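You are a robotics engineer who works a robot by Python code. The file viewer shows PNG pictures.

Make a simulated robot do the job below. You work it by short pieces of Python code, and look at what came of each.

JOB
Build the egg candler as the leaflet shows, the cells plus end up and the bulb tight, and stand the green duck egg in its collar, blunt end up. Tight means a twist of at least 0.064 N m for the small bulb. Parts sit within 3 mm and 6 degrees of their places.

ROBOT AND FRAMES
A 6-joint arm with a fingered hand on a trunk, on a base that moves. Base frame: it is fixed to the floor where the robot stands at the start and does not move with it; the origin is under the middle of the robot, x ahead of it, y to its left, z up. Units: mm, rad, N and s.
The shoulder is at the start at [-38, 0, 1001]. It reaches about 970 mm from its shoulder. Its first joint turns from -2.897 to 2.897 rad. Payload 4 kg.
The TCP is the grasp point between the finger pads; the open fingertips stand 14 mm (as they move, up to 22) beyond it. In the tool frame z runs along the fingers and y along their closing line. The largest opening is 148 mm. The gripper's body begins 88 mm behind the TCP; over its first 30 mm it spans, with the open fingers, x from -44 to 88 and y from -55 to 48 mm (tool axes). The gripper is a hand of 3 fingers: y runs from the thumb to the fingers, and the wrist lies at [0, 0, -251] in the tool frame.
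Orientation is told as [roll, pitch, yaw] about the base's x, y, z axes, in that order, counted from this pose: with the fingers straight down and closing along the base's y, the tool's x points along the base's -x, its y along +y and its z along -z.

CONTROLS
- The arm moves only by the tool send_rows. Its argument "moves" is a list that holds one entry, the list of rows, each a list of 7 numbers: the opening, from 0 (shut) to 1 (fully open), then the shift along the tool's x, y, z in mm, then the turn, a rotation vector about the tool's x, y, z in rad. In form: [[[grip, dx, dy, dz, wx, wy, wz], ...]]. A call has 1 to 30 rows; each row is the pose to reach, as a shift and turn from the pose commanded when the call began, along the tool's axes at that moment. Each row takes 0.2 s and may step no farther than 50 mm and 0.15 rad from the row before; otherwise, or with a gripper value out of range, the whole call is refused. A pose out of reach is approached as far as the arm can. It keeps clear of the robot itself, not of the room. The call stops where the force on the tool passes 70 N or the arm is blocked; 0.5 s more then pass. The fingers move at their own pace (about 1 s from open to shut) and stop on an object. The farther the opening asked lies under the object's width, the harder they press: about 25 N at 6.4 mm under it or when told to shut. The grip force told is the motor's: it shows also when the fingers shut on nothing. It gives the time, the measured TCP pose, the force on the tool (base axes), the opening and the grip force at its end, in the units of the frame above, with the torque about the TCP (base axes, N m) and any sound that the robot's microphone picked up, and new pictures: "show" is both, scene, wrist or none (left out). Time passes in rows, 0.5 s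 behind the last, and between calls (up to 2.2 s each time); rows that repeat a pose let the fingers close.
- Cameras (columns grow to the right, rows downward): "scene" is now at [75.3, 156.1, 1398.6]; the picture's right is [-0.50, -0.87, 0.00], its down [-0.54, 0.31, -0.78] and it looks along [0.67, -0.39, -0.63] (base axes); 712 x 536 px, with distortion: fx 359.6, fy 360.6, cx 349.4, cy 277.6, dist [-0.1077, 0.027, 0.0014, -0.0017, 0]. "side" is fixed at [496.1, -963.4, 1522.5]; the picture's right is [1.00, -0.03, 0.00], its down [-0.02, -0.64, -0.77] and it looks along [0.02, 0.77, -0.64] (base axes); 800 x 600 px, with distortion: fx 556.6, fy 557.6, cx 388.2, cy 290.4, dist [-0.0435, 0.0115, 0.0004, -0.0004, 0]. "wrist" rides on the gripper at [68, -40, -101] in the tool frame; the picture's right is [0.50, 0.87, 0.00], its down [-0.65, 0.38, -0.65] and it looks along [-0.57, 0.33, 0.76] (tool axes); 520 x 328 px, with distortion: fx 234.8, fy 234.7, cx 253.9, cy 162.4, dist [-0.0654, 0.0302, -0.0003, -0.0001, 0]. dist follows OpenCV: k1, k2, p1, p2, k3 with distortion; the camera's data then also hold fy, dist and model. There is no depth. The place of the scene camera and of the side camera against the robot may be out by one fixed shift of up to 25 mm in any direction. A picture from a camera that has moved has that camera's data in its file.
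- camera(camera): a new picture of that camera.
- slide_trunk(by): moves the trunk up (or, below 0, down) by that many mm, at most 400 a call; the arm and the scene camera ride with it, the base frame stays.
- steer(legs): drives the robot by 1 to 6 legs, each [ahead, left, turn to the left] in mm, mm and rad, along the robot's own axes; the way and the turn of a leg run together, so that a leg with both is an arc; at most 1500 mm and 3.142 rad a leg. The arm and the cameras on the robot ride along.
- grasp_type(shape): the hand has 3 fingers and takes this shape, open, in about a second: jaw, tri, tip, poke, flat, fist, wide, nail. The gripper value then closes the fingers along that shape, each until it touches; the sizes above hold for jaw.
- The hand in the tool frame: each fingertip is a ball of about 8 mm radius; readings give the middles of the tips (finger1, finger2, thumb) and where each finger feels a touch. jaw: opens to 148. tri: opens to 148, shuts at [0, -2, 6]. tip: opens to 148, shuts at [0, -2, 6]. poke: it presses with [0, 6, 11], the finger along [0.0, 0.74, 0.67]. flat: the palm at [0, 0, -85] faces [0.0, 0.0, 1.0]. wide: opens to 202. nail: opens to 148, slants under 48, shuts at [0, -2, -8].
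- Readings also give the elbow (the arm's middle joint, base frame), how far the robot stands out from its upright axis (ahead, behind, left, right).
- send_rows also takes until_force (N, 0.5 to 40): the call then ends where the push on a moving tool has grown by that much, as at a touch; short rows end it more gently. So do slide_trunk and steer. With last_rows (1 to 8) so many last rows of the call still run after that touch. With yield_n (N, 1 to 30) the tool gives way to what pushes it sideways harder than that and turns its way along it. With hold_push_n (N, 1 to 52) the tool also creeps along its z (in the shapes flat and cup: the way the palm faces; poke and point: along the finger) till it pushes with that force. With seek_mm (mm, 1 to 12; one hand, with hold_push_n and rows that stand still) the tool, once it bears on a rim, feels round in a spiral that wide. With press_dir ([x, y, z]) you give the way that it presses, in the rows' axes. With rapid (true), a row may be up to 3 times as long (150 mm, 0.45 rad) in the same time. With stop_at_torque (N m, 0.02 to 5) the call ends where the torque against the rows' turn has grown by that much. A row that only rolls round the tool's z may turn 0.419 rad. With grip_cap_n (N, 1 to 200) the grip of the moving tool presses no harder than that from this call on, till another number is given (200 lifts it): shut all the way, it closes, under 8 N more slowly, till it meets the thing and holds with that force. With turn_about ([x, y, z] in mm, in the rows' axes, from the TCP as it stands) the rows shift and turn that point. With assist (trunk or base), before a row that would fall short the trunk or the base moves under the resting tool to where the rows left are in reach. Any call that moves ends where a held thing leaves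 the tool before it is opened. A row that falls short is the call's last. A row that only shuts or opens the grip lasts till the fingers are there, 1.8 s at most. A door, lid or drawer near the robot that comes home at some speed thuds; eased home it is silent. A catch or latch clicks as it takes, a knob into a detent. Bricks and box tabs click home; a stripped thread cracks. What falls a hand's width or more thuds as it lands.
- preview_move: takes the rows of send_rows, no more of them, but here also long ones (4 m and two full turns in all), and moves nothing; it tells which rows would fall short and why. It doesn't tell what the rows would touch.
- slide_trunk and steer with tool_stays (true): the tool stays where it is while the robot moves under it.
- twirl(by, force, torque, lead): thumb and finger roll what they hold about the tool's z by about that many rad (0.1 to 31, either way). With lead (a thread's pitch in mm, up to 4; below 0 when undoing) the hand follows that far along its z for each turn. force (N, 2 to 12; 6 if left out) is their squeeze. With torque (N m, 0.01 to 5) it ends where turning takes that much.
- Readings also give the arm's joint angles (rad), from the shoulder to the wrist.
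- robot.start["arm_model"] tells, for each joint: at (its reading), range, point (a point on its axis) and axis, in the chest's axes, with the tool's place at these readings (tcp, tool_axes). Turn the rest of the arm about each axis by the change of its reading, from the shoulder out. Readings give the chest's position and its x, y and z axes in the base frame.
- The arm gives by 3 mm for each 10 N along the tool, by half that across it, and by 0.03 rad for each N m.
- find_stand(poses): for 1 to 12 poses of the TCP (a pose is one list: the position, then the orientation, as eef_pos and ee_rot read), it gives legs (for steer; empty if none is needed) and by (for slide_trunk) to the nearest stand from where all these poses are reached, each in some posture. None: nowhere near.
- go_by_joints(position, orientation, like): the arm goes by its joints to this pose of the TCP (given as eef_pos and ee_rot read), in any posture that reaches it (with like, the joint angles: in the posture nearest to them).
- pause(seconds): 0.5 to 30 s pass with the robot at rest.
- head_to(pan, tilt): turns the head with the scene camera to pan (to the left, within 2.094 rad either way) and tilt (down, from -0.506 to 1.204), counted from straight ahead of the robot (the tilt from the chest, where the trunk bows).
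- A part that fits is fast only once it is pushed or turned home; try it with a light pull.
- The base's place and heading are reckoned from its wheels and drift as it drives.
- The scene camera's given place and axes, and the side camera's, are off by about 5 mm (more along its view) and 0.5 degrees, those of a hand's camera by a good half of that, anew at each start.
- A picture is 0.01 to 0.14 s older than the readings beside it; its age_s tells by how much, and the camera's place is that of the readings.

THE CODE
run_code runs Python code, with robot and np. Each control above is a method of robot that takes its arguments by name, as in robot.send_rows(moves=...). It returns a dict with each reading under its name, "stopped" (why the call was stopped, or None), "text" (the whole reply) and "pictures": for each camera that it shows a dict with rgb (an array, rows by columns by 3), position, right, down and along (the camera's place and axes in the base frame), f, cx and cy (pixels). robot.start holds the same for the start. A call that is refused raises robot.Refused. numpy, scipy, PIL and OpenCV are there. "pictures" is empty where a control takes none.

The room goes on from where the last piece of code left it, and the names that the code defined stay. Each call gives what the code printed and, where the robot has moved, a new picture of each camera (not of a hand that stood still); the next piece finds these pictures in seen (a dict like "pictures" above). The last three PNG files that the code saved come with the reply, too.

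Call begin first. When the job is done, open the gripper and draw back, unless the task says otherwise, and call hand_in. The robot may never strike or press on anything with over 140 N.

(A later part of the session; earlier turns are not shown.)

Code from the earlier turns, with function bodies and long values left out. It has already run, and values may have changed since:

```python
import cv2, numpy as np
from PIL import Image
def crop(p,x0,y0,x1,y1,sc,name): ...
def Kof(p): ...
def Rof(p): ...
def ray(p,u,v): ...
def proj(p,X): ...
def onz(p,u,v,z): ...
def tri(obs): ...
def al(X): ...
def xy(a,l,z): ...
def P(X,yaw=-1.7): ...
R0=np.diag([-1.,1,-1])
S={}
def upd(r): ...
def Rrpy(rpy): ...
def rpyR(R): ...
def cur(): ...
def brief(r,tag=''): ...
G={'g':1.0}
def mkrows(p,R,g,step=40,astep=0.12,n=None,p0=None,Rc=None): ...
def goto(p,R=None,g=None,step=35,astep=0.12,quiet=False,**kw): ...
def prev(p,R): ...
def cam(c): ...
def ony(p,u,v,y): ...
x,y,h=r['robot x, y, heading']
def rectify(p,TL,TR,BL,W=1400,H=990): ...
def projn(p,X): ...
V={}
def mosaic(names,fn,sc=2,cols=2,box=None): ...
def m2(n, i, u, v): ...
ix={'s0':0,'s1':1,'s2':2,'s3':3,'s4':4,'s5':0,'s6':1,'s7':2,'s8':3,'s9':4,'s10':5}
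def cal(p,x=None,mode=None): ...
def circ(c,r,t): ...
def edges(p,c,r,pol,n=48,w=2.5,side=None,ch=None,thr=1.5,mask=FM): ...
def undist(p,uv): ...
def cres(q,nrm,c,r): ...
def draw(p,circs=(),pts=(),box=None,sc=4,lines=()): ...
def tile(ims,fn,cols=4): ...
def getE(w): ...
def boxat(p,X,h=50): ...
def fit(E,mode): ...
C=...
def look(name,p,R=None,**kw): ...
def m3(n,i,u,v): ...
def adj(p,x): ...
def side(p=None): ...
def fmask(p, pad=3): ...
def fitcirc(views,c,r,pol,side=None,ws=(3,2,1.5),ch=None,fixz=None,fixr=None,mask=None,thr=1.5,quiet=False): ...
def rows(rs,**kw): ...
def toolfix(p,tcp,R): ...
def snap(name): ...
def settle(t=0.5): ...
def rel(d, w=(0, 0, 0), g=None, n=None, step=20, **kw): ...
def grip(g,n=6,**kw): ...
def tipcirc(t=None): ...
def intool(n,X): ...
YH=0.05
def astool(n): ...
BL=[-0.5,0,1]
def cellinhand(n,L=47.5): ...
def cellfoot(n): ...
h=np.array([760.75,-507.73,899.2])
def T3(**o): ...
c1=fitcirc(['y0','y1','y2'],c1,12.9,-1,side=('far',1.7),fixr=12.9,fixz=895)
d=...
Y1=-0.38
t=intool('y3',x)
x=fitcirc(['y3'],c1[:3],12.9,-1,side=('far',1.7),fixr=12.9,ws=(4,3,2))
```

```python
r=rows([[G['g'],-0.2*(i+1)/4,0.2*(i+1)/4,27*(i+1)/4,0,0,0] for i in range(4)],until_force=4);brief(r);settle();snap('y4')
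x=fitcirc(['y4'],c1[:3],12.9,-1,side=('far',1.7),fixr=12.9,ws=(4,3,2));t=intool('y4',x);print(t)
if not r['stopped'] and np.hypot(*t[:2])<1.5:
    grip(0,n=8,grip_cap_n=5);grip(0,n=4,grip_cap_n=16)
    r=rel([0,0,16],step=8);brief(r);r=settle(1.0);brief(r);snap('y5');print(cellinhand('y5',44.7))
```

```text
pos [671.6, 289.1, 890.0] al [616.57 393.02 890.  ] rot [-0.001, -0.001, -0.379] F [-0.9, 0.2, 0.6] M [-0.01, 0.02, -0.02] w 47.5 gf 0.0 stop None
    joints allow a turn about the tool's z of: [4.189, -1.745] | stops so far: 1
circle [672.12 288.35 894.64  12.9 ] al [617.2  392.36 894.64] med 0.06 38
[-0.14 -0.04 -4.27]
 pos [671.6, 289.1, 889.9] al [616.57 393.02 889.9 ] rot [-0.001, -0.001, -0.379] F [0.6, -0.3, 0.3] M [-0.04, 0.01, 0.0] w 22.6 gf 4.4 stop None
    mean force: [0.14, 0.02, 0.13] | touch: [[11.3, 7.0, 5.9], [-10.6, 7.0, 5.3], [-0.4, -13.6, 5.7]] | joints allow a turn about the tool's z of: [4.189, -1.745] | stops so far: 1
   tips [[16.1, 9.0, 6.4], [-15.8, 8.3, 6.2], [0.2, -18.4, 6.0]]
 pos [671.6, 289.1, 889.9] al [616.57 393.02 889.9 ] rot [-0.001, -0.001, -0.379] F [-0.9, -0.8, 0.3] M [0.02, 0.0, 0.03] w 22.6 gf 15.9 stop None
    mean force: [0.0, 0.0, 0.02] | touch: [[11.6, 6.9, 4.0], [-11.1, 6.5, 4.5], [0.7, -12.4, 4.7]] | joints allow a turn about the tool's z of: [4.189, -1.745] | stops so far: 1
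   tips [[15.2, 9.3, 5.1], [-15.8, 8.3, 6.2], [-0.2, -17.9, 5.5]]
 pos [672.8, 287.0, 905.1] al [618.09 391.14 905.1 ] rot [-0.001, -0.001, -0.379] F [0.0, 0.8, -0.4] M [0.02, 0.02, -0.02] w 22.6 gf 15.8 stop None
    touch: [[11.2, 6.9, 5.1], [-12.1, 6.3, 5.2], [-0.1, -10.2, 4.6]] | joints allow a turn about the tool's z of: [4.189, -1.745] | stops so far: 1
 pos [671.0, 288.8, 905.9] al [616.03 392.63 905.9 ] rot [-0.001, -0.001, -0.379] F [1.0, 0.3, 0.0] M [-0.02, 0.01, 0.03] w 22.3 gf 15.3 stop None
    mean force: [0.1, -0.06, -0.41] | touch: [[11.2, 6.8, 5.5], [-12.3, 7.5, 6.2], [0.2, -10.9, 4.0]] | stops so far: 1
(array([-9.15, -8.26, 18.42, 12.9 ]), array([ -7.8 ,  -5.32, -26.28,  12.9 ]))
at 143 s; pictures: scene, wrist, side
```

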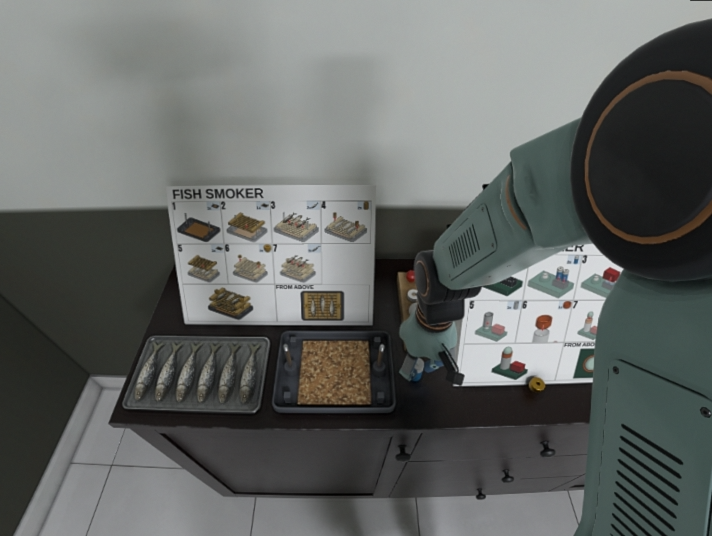

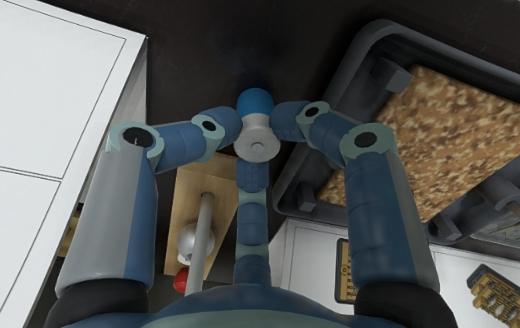

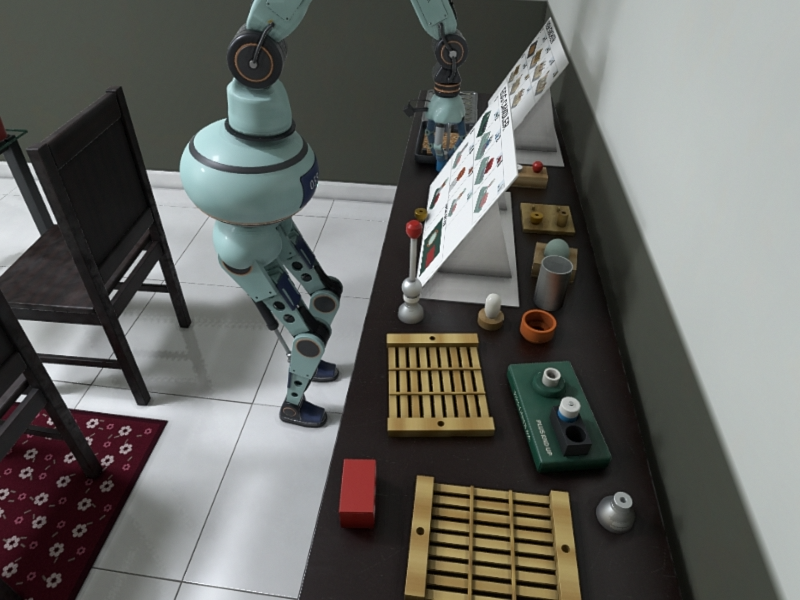

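```python
snap('y6');t=astool('y6')
xt=fitcirc([t],[0,0,-3],13,-1,side=('far',1.7),fixr=12.9,ws=(4,3,2))
xb=fitcirc([t],[xt[0],xt[1],xt[2]-44.7],12.9,-1,side=('near',1.3),ch=BL,fixr=12.9,fixz=xt[2]-44.7,ws=(4,3,2),thr=.5)
print(S['fingertips'])
tile([draw('y4',box=(200,60,310,190),sc=4),draw(t,[(xt,12.9),(xb,12.9)],box=(200,60,310,190),sc=4),draw('x0',box=(200,60,310,190),sc=4)],'a.png',3)
```

```text
circle [-0.47  1.39 -2.56 12.9 ] al [-0.69  1.3  -2.56] med 0.09 38
circle [ -0.51   0.38 -47.26  12.9 ] al [ -0.57   0.29 -47.26] med 0.08 38
[[15.6, 8.7, 5.2], [-15.8, 9.3, 5.1], [0.2, -15.6, 4.0]]
at 143 s; pictures: a.png
```

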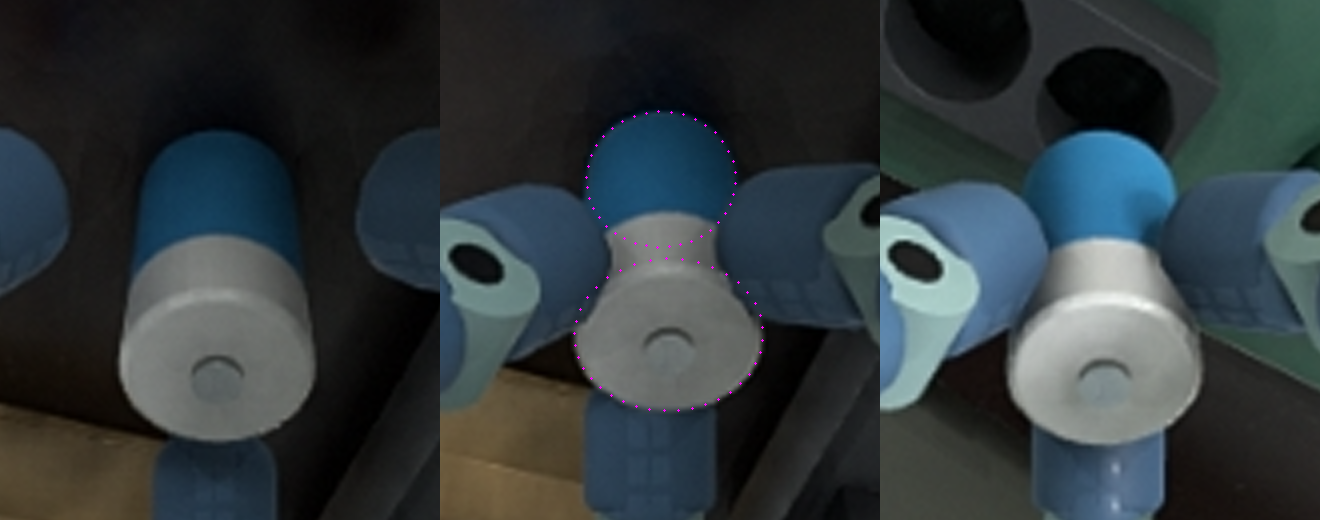

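```python
def cellinhand(n,L=44.7,z0=None):
    t=astool(n);best=None
    for z in ([z0] if z0 is not None else (-3,1,4,8)):
        try: xt=fitcirc([t],[0,0,z],13,-1,side=('far',1.7),fixr=12.9,ws=(3,2,2),quiet=True)
        except Exception: continue
        q=cal(t);e=edges(t,xt[:3],12.9,-1,side=('far',1.7),mask=None,w=2);sc_=np.mean(np.abs(cres(q,undist(q,e),xt[:3],12.9))<.25)*len(e)
        if np.hypot(*xt[:2])<5 and(best is None or sc_>best[0]): best=(sc_,xt)
    xt=best[1]
    xb=fitcirc([t],[xt[0],xt[1],xt[2]-L],12.9,-1,side=('near',1.3),ch=BL,fixr=12.9,fixz=xt[2]-L,ws=(4,3,2),quiet=True,thr=.5)
    return xt,xb
r=rel([0,0,-12],step=1.5,until_force=1.5);brief(r);r=settle();brief(r);snap('y7');print(cellinhand('y7'))
```

```text
pos [672.1, 289.3, 897.6] al [617.03 393.3  897.6 ] rot [0.001, -0.001, -0.379] F [0.0, -0.3, 0.3] M [-0.02, -0.02, -0.01] w 21.9 gf 15.8 stop stopped in row 8: the force on the tool changed by as much as was asked; the commanded pose now lies on the row's line, as far along as the tool got
    touch: [[11.5, 8.0, 5.8], [-12.2, 7.7, 5.5], [-0.6, -10.3, 5.7]] | joints allow a turn about the tool's z of: [4.189, -1.745] | stops so far: 1 | stopped in row 8: the force on the tool changed by as much as was asked; the commanded pose now lies on the row's line, as far along as the tool got
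 pos [672.1, 289.4, 897.6] al [617.02 393.4  897.6 ] rot [0.001, -0.001, -0.379] F [-0.1, -0.1, 0.1] M [0.01, 0.0, -0.05] w 21.8 gf 15.9 stop None
    mean force: [0.18, -0.13, -0.07] | touch: [[12.5, 8.2, 6.0], [-11.5, 7.6, 6.6], [0.4, -9.2, 4.6]] | stops so far: 1
(array([-0.03,  2.19, -3.22, 12.9 ]), array([ -0.39,   1.01, -47.92,  12.9 ]))
at 145 s; pictures: scene, wrist, side
```

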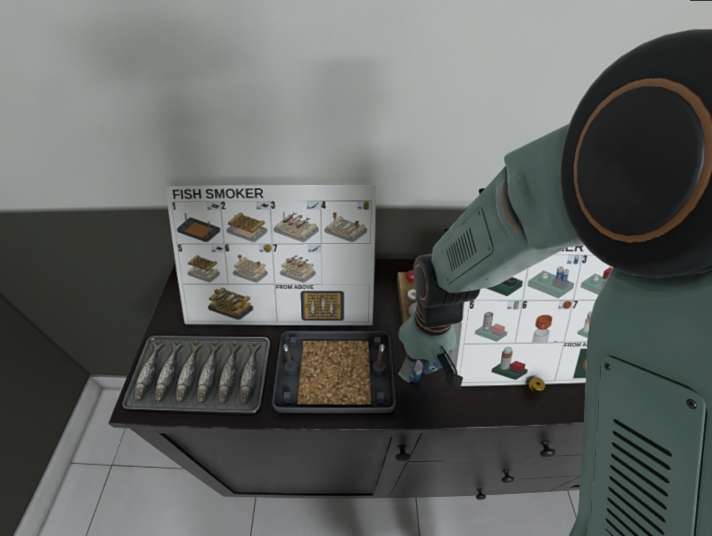

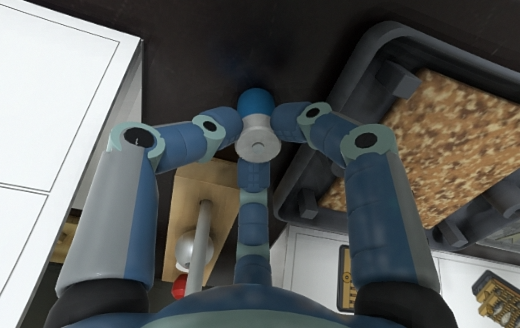

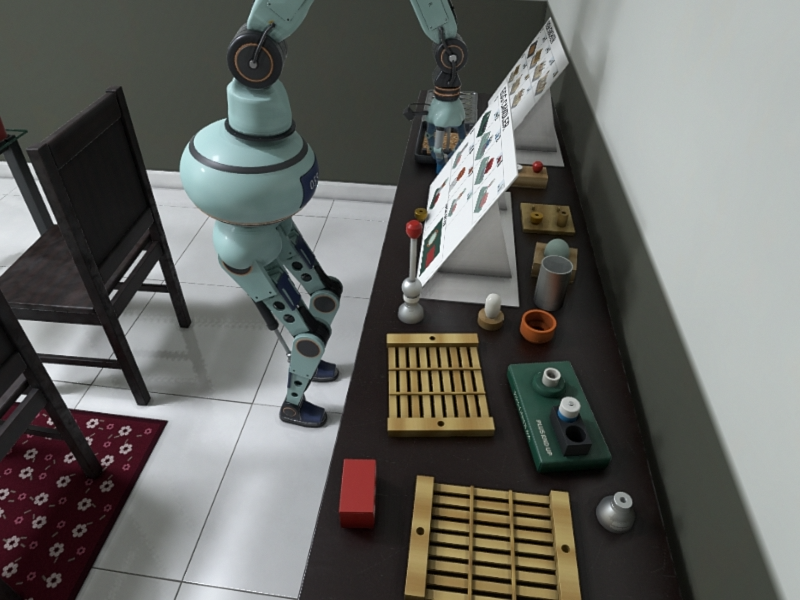

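```python
grip(0.3,n=5);snap('y8');xt,xb=cellinhand('y8');print(xt,xb)
r=rows([[G['g'],-xt[0]*(i+1)/3,xt[1]*(i+1)/3,(7.5-xt[2])*(i+1)/3,0,0,0] for i in range(3)],until_force=4);brief(r);settle();snap('y9');print(cellinhand('y9'))
grip(0,n=10,grip_cap_n=5);snap('y10');print(cellinhand('y10'))
grip(0,n=6,grip_cap_n=14);snap('y11');print(cellinhand('y11'))
r=rel([0,0,12],step=2);brief(r);r=settle(1.0);brief(r);snap('y12');print(cellinhand('y12'))
r=settle(2.0);snap('y13');print(cellinhand('y13'))
```

```text
pos [672.2, 289.4, 897.7] al [617.11 393.41 897.7 ] rot [-0.001, -0.001, -0.379] F [-0.3, -0.4, 1.0] M [0.01, -0.02, -0.02] w 44.9 gf 0.2 stop None
    mean force: [-0.1, -0.03, 0.08] | joints allow a turn about the tool's z of: [4.189, -1.745] | stops so far: 1
   tips [[25.8, 16.2, 5.7], [-26.2, 15.0, 6.2], [-0.3, -30.4, 6.1]]
[-0.31  1.06 -3.29 12.9 ] [ -0.57   0.99 -47.99  12.9 ]
 pos [672.8, 288.9, 887.1] al [617.79 393.02 887.1 ] rot [0.001, -0.001, -0.379] F [-0.6, 0.5, -0.6] M [0.0, -0.01, 0.01] w 44.9 gf 0.1 stop None
    joints allow a turn about the tool's z of: [4.189, -1.745] | stops so far: 1
(array([-0.1 ,  0.46,  7.64, 12.9 ]), array([ -0.29,   0.43, -37.06,  12.9 ]))
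 pos [672.5, 288.9, 887.1] al [617.49 392.97 887.1 ] rot [0.001, -0.001, -0.379] F [0.3, -0.6, 0.7] M [0.01, -0.01, -0.01] w 21.5 gf 3.9 stop None
    mean force: [0.14, -0.06, -0.02] | touch: [[12.7, 7.6, 5.8], [-9.6, 5.9, 6.0], [-0.4, -12.7, 6.2]] | joints allow a turn about the tool's z of: [4.189, -1.745] | stops so far: 1
   tips [[17.3, 9.7, 5.8], [-16.2, 9.3, 6.3], [0.9, -18.6, 5.7]]
(array([-1.21, -0.63,  7.79, 12.9 ]), array([ -1.37,  -0.79, -36.91,  12.9 ]))
 pos [672.5, 288.9, 887.0] al [617.49 392.97 887.  ] rot [-0.001, -0.001, -0.379] F [-0.1, 0.9, -0.6] M [0.01, 0.0, -0.03] w 22.7 gf 9.8 stop None
    mean force: [-0.06, 0.3, -0.36] | touch: [[11.6, 8.8, 5.8], [-10.6, 6.8, 6.5], [0.0, -11.8, 4.7]] | joints allow a turn about the tool's z of: [4.189, -1.745] | stops so far: 1
   tips [[17.5, 9.9, 5.5], [-15.4, 9.0, 5.9], [-0.1, -18.1, 4.9]]
(array([-1.29, -0.29,  8.42, 12.9 ]), array([ -1.91,  -0.83, -36.28,  12.9 ]))
 pos [673.2, 287.7, 899.7] al [618.37 391.9  899.7 ] rot [0.001, -0.001, -0.379] F [-0.7, 0.8, 0.2] M [-0.01, 0.01, 0.01] w 22.6 gf 13.7 stop None
    touch: [[12.2, 7.1, 5.3], [-10.2, 6.3, 6.8], [0.1, -11.2, 5.0]] | joints allow a turn about the tool's z of: [4.189, -1.745] | stops so far: 1
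 pos [673.0, 287.7, 899.4] al [618.18 391.86 899.4 ] rot [-0.001, -0.001, -0.379] F [-0.7, 0.6, -1.3] M [0.0, 0.02, 0.02] w 22.6 gf 13.9 stop None
    mean force: [-0.02, 0.18, -0.47] | touch: [[12.3, 7.9, 5.3], [-10.2, 6.6, 6.5], [0.5, -12.3, 4.5]] | stops so far: 1
(array([-1.52, -0.21,  8.77, 12.9 ]), array([ -1.92,  -0.8 , -35.93,  12.9 ]))
(array([-1.51, -0.2 ,  8.76, 12.9 ]), array([ -1.91,  -0.79, -35.94,  12.9 ]))
at 158 s; pictures: scene, wrist, side
```

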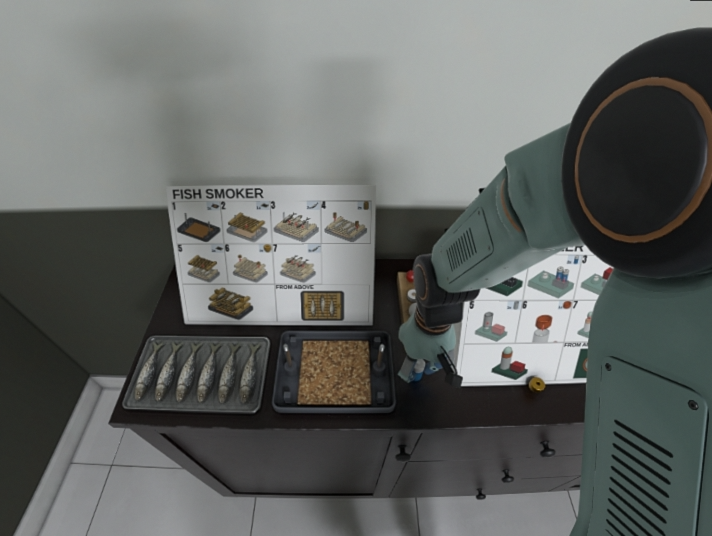

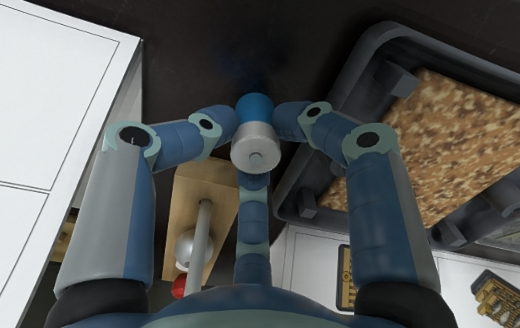

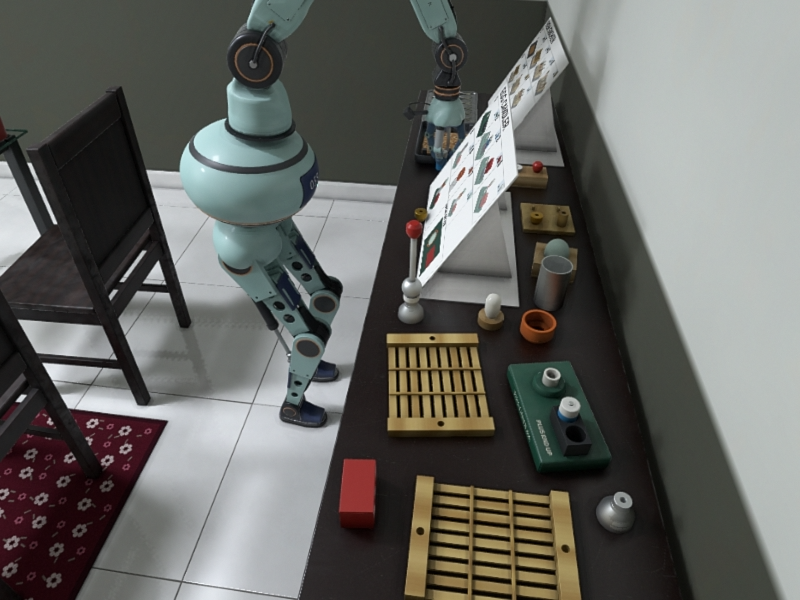

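```python
r=rel([0,0,140],step=12);brief(r);snap('y14');print(cellinhand('y14',z0=8))
goto(xy(610,330,1190),-0.38,step=20)
goto(xy(620,170,1200),-0.38,step=20);snap('y15');print(cellinhand('y15',z0=8))
x,y,h=S['robot x, y, heading'];tg=xy(220,-110,0);d=tg[:2]-[x,y]
r=upd(robot.steer(legs=[[float(d[0]*np.cos(h)+d[1]*np.sin(h)),float(-d[0]*np.sin(h)+d[1]*np.cos(h)),0],[28,0,0]]));brief(r);print(r['robot x, y, heading'],al([*r['robot x, y, heading'][:2],0]))
snap('y16');print(cellinhand('y16',z0=8))
```

```text
pos [671.3, 289.3, 1038.9] al [ 616.24  393.17 1038.9 ] rot [0.001, -0.001, -0.379] F [0.0, -0.3, -1.3] M [0.01, 0.0, -0.02] w 22.3 gf 14.5 stop None
    touch: [[11.6, 8.1, 6.3], [-11.1, 7.1, 6.0], [0.4, -11.8, 4.8]] | joints allow a turn about the tool's z of: [4.189, -1.745] | stops so far: 1
(array([-0.13,  0.7 ,  7.08, 12.9 ]), array([ -1.43,  -0.28, -37.62,  12.9 ]))
 pos [656.4, 228.3, 1191.1] al [ 611.31  330.57 1191.1 ] rot [0.001, -0.001, -0.379] F [0.5, -0.3, -1.4] M [-0.02, 0.01, 0.01] w 21.9 gf 13.5 stop None
    touch: [[11.8, 8.0, 5.2], [-10.0, 6.9, 5.5], [-0.3, -11.8, 4.9]] | joints allow a turn about the tool's z of: [4.189, -1.571] | stops so far: 1
 pos [638.8, 67.6, 1200.2] al [ 619.7   169.13 1200.2 ] rot [0.001, -0.001, -0.379] F [0.3, -0.2, -1.8] M [0.04, 0.01, 0.01] w 21.7 gf 14.0 stop None
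    touch: [[11.7, 7.7, 4.7], [-10.1, 7.7, 5.6], [-0.5, -12.5, 5.5]] | joints allow a turn about the tool's z of: [4.712, -1.222] | stops so far: 1
Traceback (most recent call last):
  File "code40", line 4, in <module>
    goto(xy(620,170,1200),-0.38,step=20);snap('y15');print(cellinhand('y15',z0=8))
                                                           ~~~~~~~~~~^^^^^^^^^^^^
  File "code38", line 9, in cellinhand
    xt=best[1]
       ~~~~^^^
TypeError: 'NoneType' object is not subscriptable
at 165 s; pictures: scene, wrist, side
```

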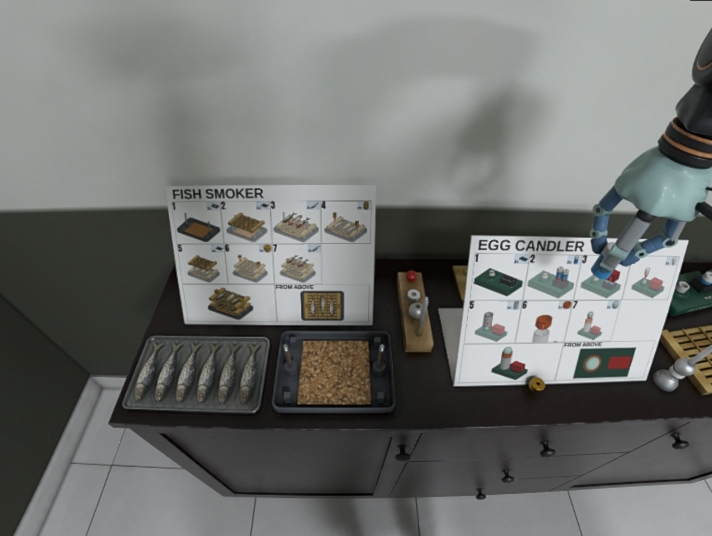

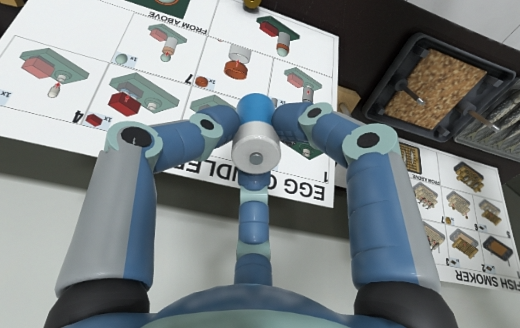

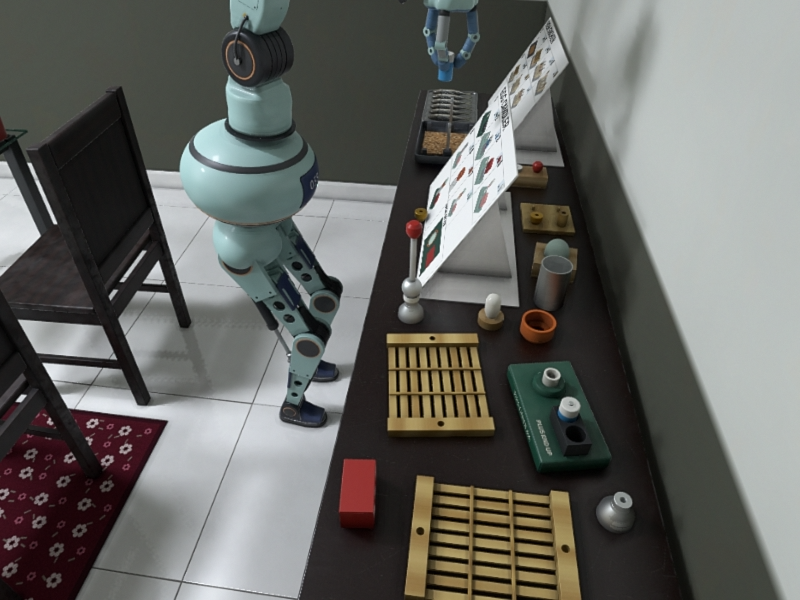

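```python
x,y,h=S['robot x, y, heading'];tg=xy(220,-120,0);d=tg[:2]-[x,y]
r=upd(robot.steer(legs=[[float(d[0]*np.cos(h)+d[1]*np.sin(h)),float(-d[0]*np.sin(h)+d[1]*np.cos(h)),0],[28,0,0]]));brief(r);print(r['robot x, y, heading'],al([*r['robot x, y, heading'][:2],0]))
goto(xy(800,-390,1150),YH,step=25)
look('z0',np.r_[C['h2'][:2],1010],YH,step=20)
print(cellinhand('z0',z0=8))
Image.fromarray(draw('z0',[(C['h2'],13.45),(np.r_[C['h1'][:2],920],12.9),(C['sock'],12)],box=(160,10,400,190),sc=5)).save('a.png')
```

```text
pos [600.4, -369.7, 1198.8] al [ 651.9  -268.67 1198.8 ] rot [-0.004, -0.002, -0.379] F [-0.2, 0.3, -1.5] M [-0.01, -0.04, 0.03] w 21.8 gf 14.2 stop None
    touch: [[11.9, 7.5, 6.7], [-10.0, 7.1, 6.2], [-0.5, -11.6, 5.2]] | stops so far: 1
[231.7, -147.6, -0.155] [ 252.36 -108.55    0.  ]
 pos [726.8, -513.5, 1147.7] al [ 799.72 -390.35 1147.7 ] rot [0.007, 0.006, 0.05] F [-0.5, 0.4, -1.0] M [0.03, 0.03, -0.02] w 21.8 gf 14.1 stop None
    touch: [[12.6, 8.4, 4.8], [-9.9, 7.1, 6.3], [-0.5, -11.5, 4.7]] | joints allow a turn about the tool's z of: [5.236, -0.698] | stops so far: 1
 pos [763.9, -539.4, 1012.4] al [ 840.49 -409.97 1012.4 ] rot [-0.009, -0.009, 0.05] F [0.2, 0.6, -0.7] M [0.05, -0.02, 0.03] w 21.6 gf 14.2 stop None
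    touch: [[11.9, 8.1, 5.8], [-9.6, 7.4, 5.4], [0.4, -11.9, 5.6]] | joints allow a turn about the tool's z of: [5.236, -0.698] | stops so far: 1
(array([-1.17,  0.69,  7.97, 12.9 ]), array([ -1.65,  -0.19, -36.73,  12.9 ]))
at 176 s; pictures: scene, wrist, side, a.png
```

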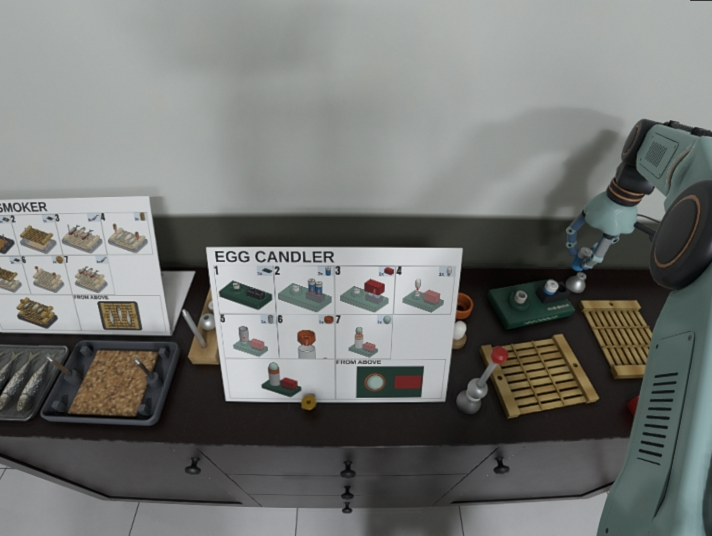

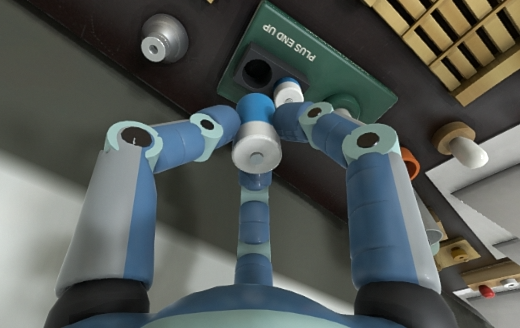

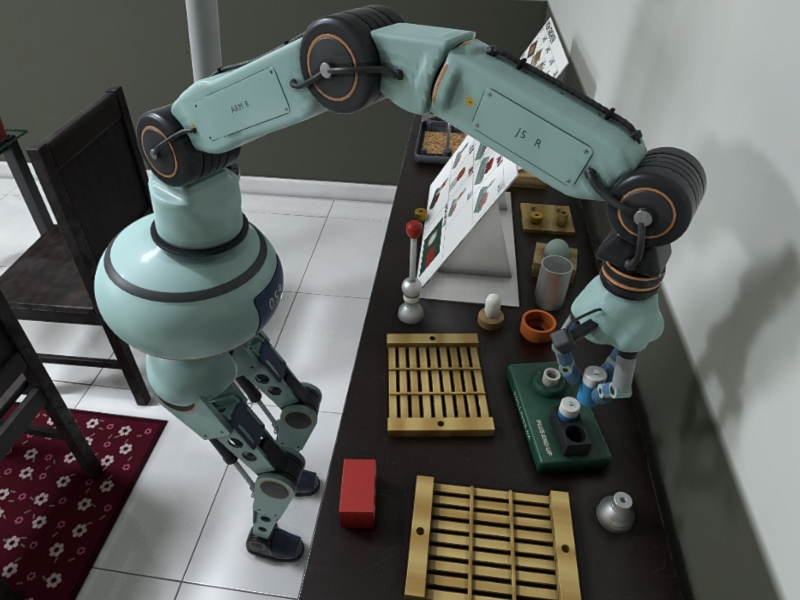

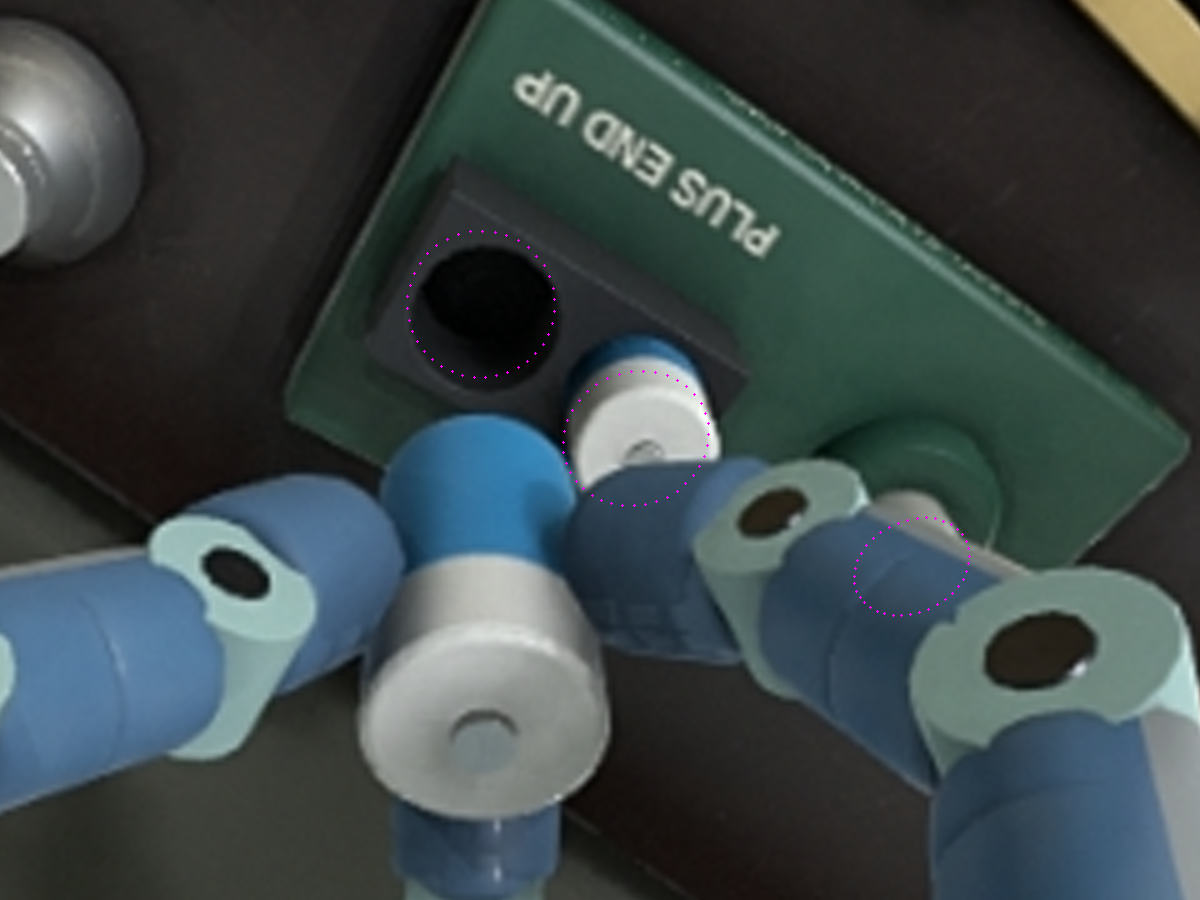

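```python
def cellfoot(n,z0=8):
    xt,xb=cellinhand(n,44.7,z0);p=V[n];return p['tcp']+p['R']@R0@xb[:3],p['tcp']+p['R']@R0@xt[:3]
def align(n,hole,dz):
    f,t=cellfoot(n);ax=(t-f)/np.linalg.norm(t-f);w=np.cross(ax,[0,0,1]);p=V[n]['tcp']
    d=np.r_[hole[:2]-f[:2],hole[2]+dz-f[2]]+np.cross(w,p-f);print('foot',f,'hole',hole[:3],'tilt',w*57.3,'move',d);return d,w
h=fitcirc(['z0'],C['h2'][:3]+[2,2,0],13.45,1,fixz=899.1,fixr=13.45,ws=(4,3,2))
d,w=align('z0',h,28);r=rel(d,w,step=12);brief(r);settle();snap('z1')
h=fitcirc(['z1'],h[:3],13.45,1,side=('near',1.7),fixz=899.1,fixr=13.45,ws=(3,2))
d,w=align('z1',h,6);r=rel(d,step=8,until_force=3);brief(r);settle();snap('z2')
h=fitcirc(['z2'],h[:3],13.45,1,side=('near',1.0),fixz=899.1,fixr=13.45,ws=(2,1.5))
d,w=align('z2',h,3)
tile([draw(n,[(h,13.45)],box=(190,50,330,180),sc=5) for n in ['z1','z2']],'a.png',2)
```

```text
circle [ 764.94 -536.73  899.1    13.45] al [ 841.09 -407.16  899.1 ] med 0.1 38
foot [ 762.13 -539.85  976.28] hole [ 764.94 -536.73  899.1 ] tilt [ 1.65 -0.01  0.  ] move [  2.81   2.07 -49.16]
 pos [765.8, -535.7, 964.4] al [ 841.77 -406.01  964.4 ] rot [0.022, -0.007, 0.049] F [0.2, -0.5, -0.4] M [0.03, -0.01, 0.0] w 21.6 gf 13.6 stop None
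    touch: [[12.1, 8.2, 5.7], [-9.6, 7.4, 5.4], [-0.2, -12.0, 4.6]] | joints allow a turn about the tool's z of: [5.236, -0.698] | stops so far: 1
circle [ 765.31 -536.15  899.1    13.45] al [ 841.36 -406.53  899.1 ] med 0.08 38
foot [ 764.33 -535.3   927.89] hole [ 765.31 -536.15  899.1 ] tilt [-0.38 -0.35  0.  ] move [  0.76  -0.61 -22.78]
 pos [767.4, -536.7, 941.1] al [ 843.51 -406.74  941.1 ] rot [0.022, -0.004, 0.051] F [1.0, 0.1, -0.9] M [0.03, 0.02, -0.01] w 21.6 gf 13.9 stop None
    touch: [[12.5, 7.6, 5.9], [-9.2, 7.0, 5.5], [0.0, -11.9, 5.2]] | joints allow a turn about the tool's z of: [5.236, -0.698] | stops so far: 1
circle [ 765.39 -537.05  899.1    13.45] al [ 841.58 -407.41  899.1 ] med 0.07 38
foot [ 765.36 -536.09  904.66] hole [ 765.39 -537.05  899.1 ] tilt [-0.67 -0.45  0.  ] move [-0.26 -0.53 -2.54]
at 179 s; pictures: scene, wrist, side, a.png
```

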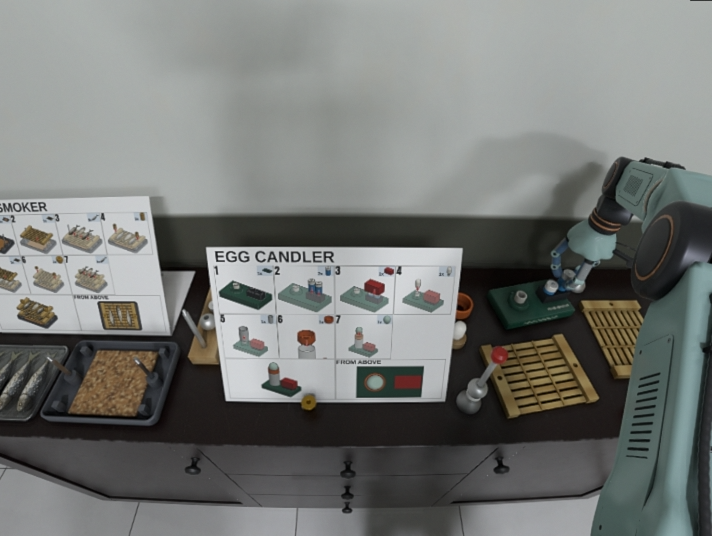

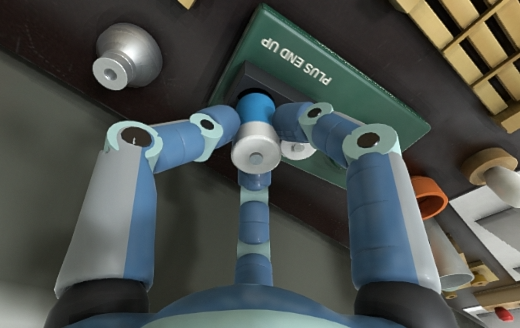

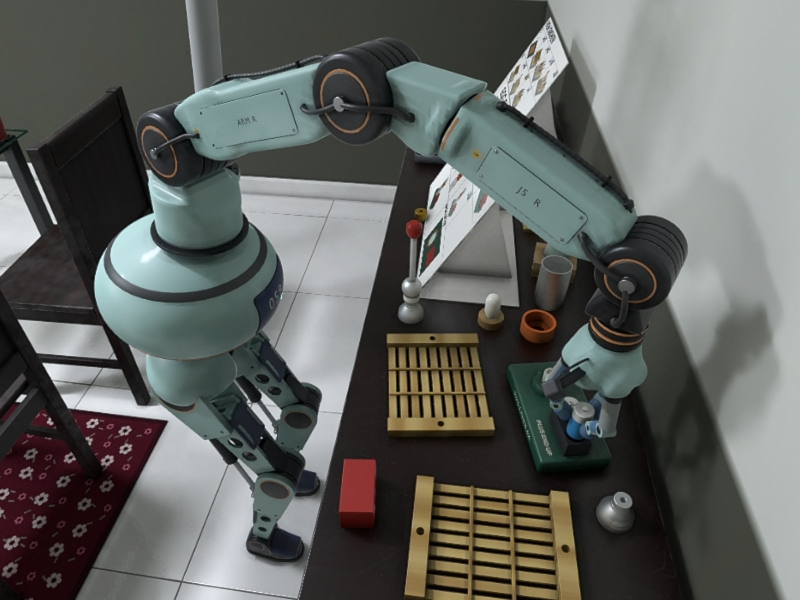

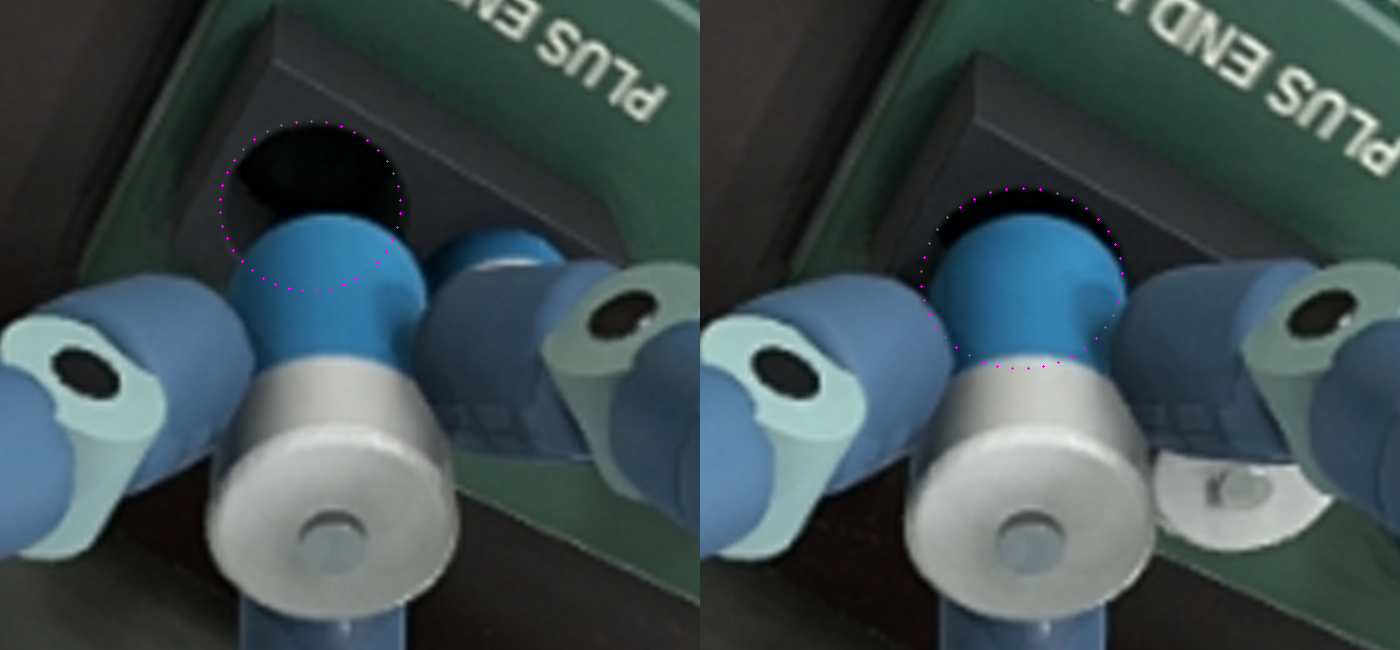

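```python
r=rel(d+[0,-0.1,0],w*0.8,n=2);brief(r)
r=rel([0,0,-26],step=2,until_force=3.5);brief(r);r=settle();brief(r);snap('z3')
Image.fromarray(draw('z3',box=(180,50,330,180),sc=6)).save('a.png')
```

```text
pos [768.0, -538.5, 939.8] al [ 844.39 -408.42  939.8 ] rot [0.012, -0.012, 0.051] F [-0.4, 0.1, -0.8] M [0.01, 0.01, -0.02] w 22.0 gf 13.9 stop None
    touch: [[11.2, 8.0, 5.6], [-10.6, 7.4, 6.3], [0.5, -11.7, 5.7]] | joints allow a turn about the tool's z of: [5.236, -0.698] | stops so far: 1
 pos [766.8, -537.3, 915.2] al [ 843.02 -407.43  915.2 ] rot [0.012, -0.012, 0.051] F [-0.1, 0.3, 1.4] M [0.03, 0.02, -0.01] w 22.0 gf 14.1 stop stopped in row 14: the force on the tool changed by as much as was asked; the commanded pose now lies on the row's line, as far along as the tool got
    touch: [[12.9, 8.2, 6.1], [-9.3, 6.5, 6.1], [-0.2, -12.6, 5.2]] | joints allow a turn about the tool's z of: [5.236, -0.698] | stops so far: 1 | stopped in row 14: the force on the tool changed by as much as was asked; the commanded pose now lies on the row's line, as far along as the tool got
 pos [766.8, -537.3, 915.3] al [ 843.02 -407.43  915.3 ] rot [0.012, -0.012, 0.051] F [-0.7, -0.3, 0.2] M [0.0, -0.02, 0.0] w 22.0 gf 13.7 stop None
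    mean force: [-0.23, -0.06, 0.82] | touch: [[13.1, 8.0, 5.5], [-9.3, 6.3, 5.4], [0.0, -11.4, 4.5]] | stops so far: 1
at 184 s; pictures: scene, wrist, side, a.png
```

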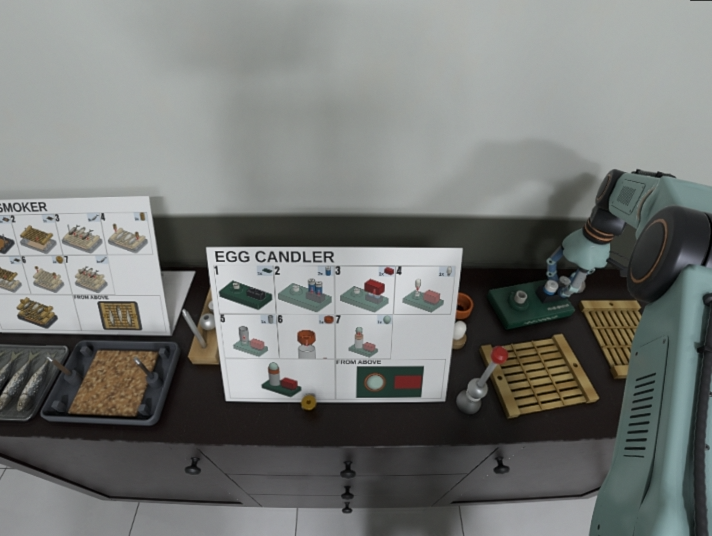

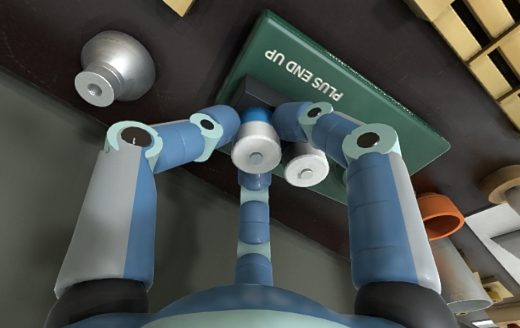

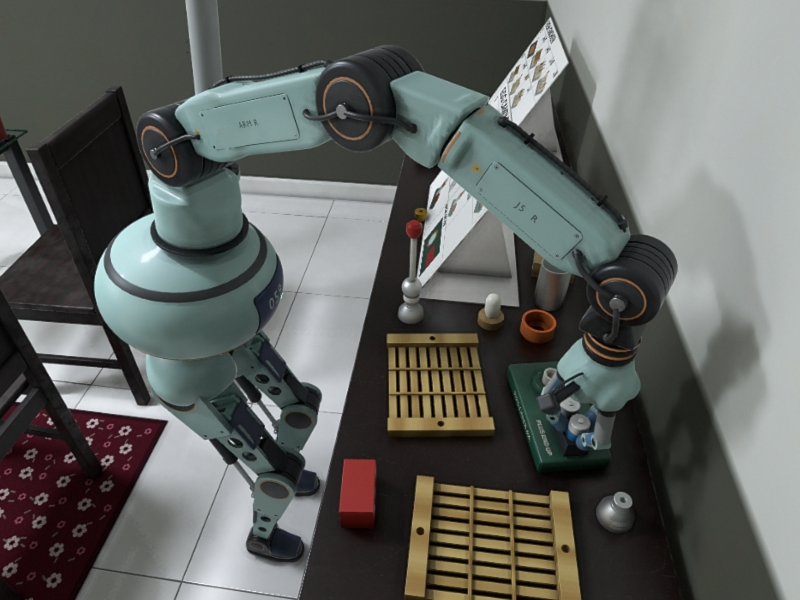

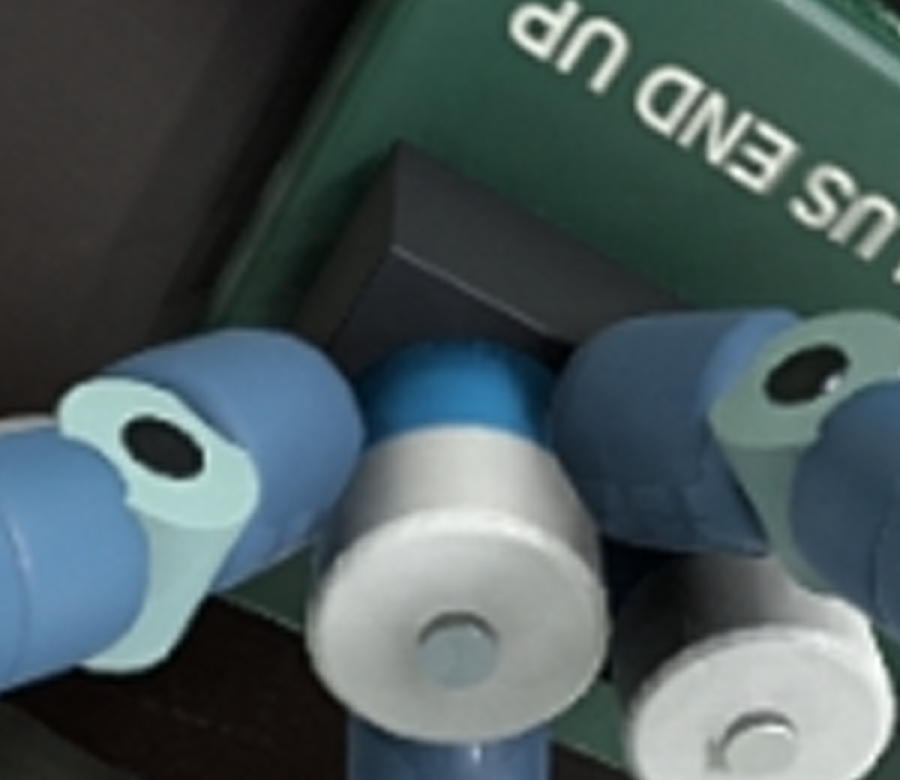

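```python
grip(0.27,n=5)
r=rel([0,0,40],step=10);brief(r)
hc=h[:3]+[-0.8,16,0]
look('z4',np.r_[hc[:2],960],YH-0.5,g=0.8)
look('z5',np.r_[hc[:2]-[20,0],950],YH+0.5)
look('z6',np.r_[hc[:2],960],YH-2.1)
for k,x0 in dict(ca=np.r_[h[:2]+[-1.6,32],920],cb=np.r_[h[:2],920]).items():
    C[k]=fitcirc(['z4','z5','z6'],x0,12.9,-1,side=('far',1.7),fixr=12.9,ws=(4,3,2))
tile([draw(n,[(C[k],12.9) for k in('ca','cb')],box=boxat(n,hc,70),sc=3.5) for n in ['z4','z5','z6']],'a.png',3)
```

```text
pos [766.9, -537.3, 915.2] al [ 843.11 -407.41  915.2 ] rot [0.012, -0.012, 0.051] F [-0.2, -0.1, -0.2] M [0.0, 0.01, 0.05] w 41.0 gf 0.0 stop None
    mean force: [0.09, 0.0, 0.33] | joints allow a turn about the tool's z of: [5.236, -0.698] | stops so far: 1
   tips [[24.2, 13.6, 6.3], [-24.9, 14.1, 6.0], [-0.2, -27.5, 5.1]]
 pos [766.1, -537.5, 958.5] al [ 842.36 -407.74  958.5 ] rot [0.012, -0.012, 0.051] F [0.8, 0.8, 0.2] M [0.01, 0.01, 0.02] w 41.0 gf 0.0 stop None
    joints allow a turn about the tool's z of: [5.236, -0.698] | stops so far: 1
 pos [765.2, -522.7, 957.2] al [ 839.1  -393.27  957.2 ] rot [0.002, -0.003, -0.452] F [-0.3, -0.6, 0.7] M [0.0, -0.01, 0.0] w 114.5 gf 0.1 stop None
    joints allow a turn about the tool's z of: [4.712, -1.222] | stops so far: 1
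 pos [744.7, -520.0, 949.2] al [ 818.43 -393.9   949.2 ] rot [0.001, -0.003, 0.548] F [-0.5, 0.0, -0.5] M [0.02, 0.01, -0.01] w 114.5 gf 0.0 stop None
    joints allow a turn about the tool's z of: [5.76, -0.175] | stops so far: 1
 pos [765.4, -521.5, 961.9] al [ 839.1  -392.06  961.9 ] rot [-0.005, -0.005, -2.048] F [0.2, -0.5, -0.3] M [0.0, 0.02, -0.03] w 114.5 gf 0.1 stop None
    joints allow a turn about the tool's z of: [3.142, -2.793] | stops so far: 1
circle [ 763.16 -505.41  920.31   12.9 ] al [ 834.32 -376.54  920.31] med 0.2 110
circle [ 765.88 -537.25  920.41   12.9 ] al [ 842.1  -407.52  920.41] med 0.22 110
at 197 s; pictures: scene, wrist, side, a.png
```

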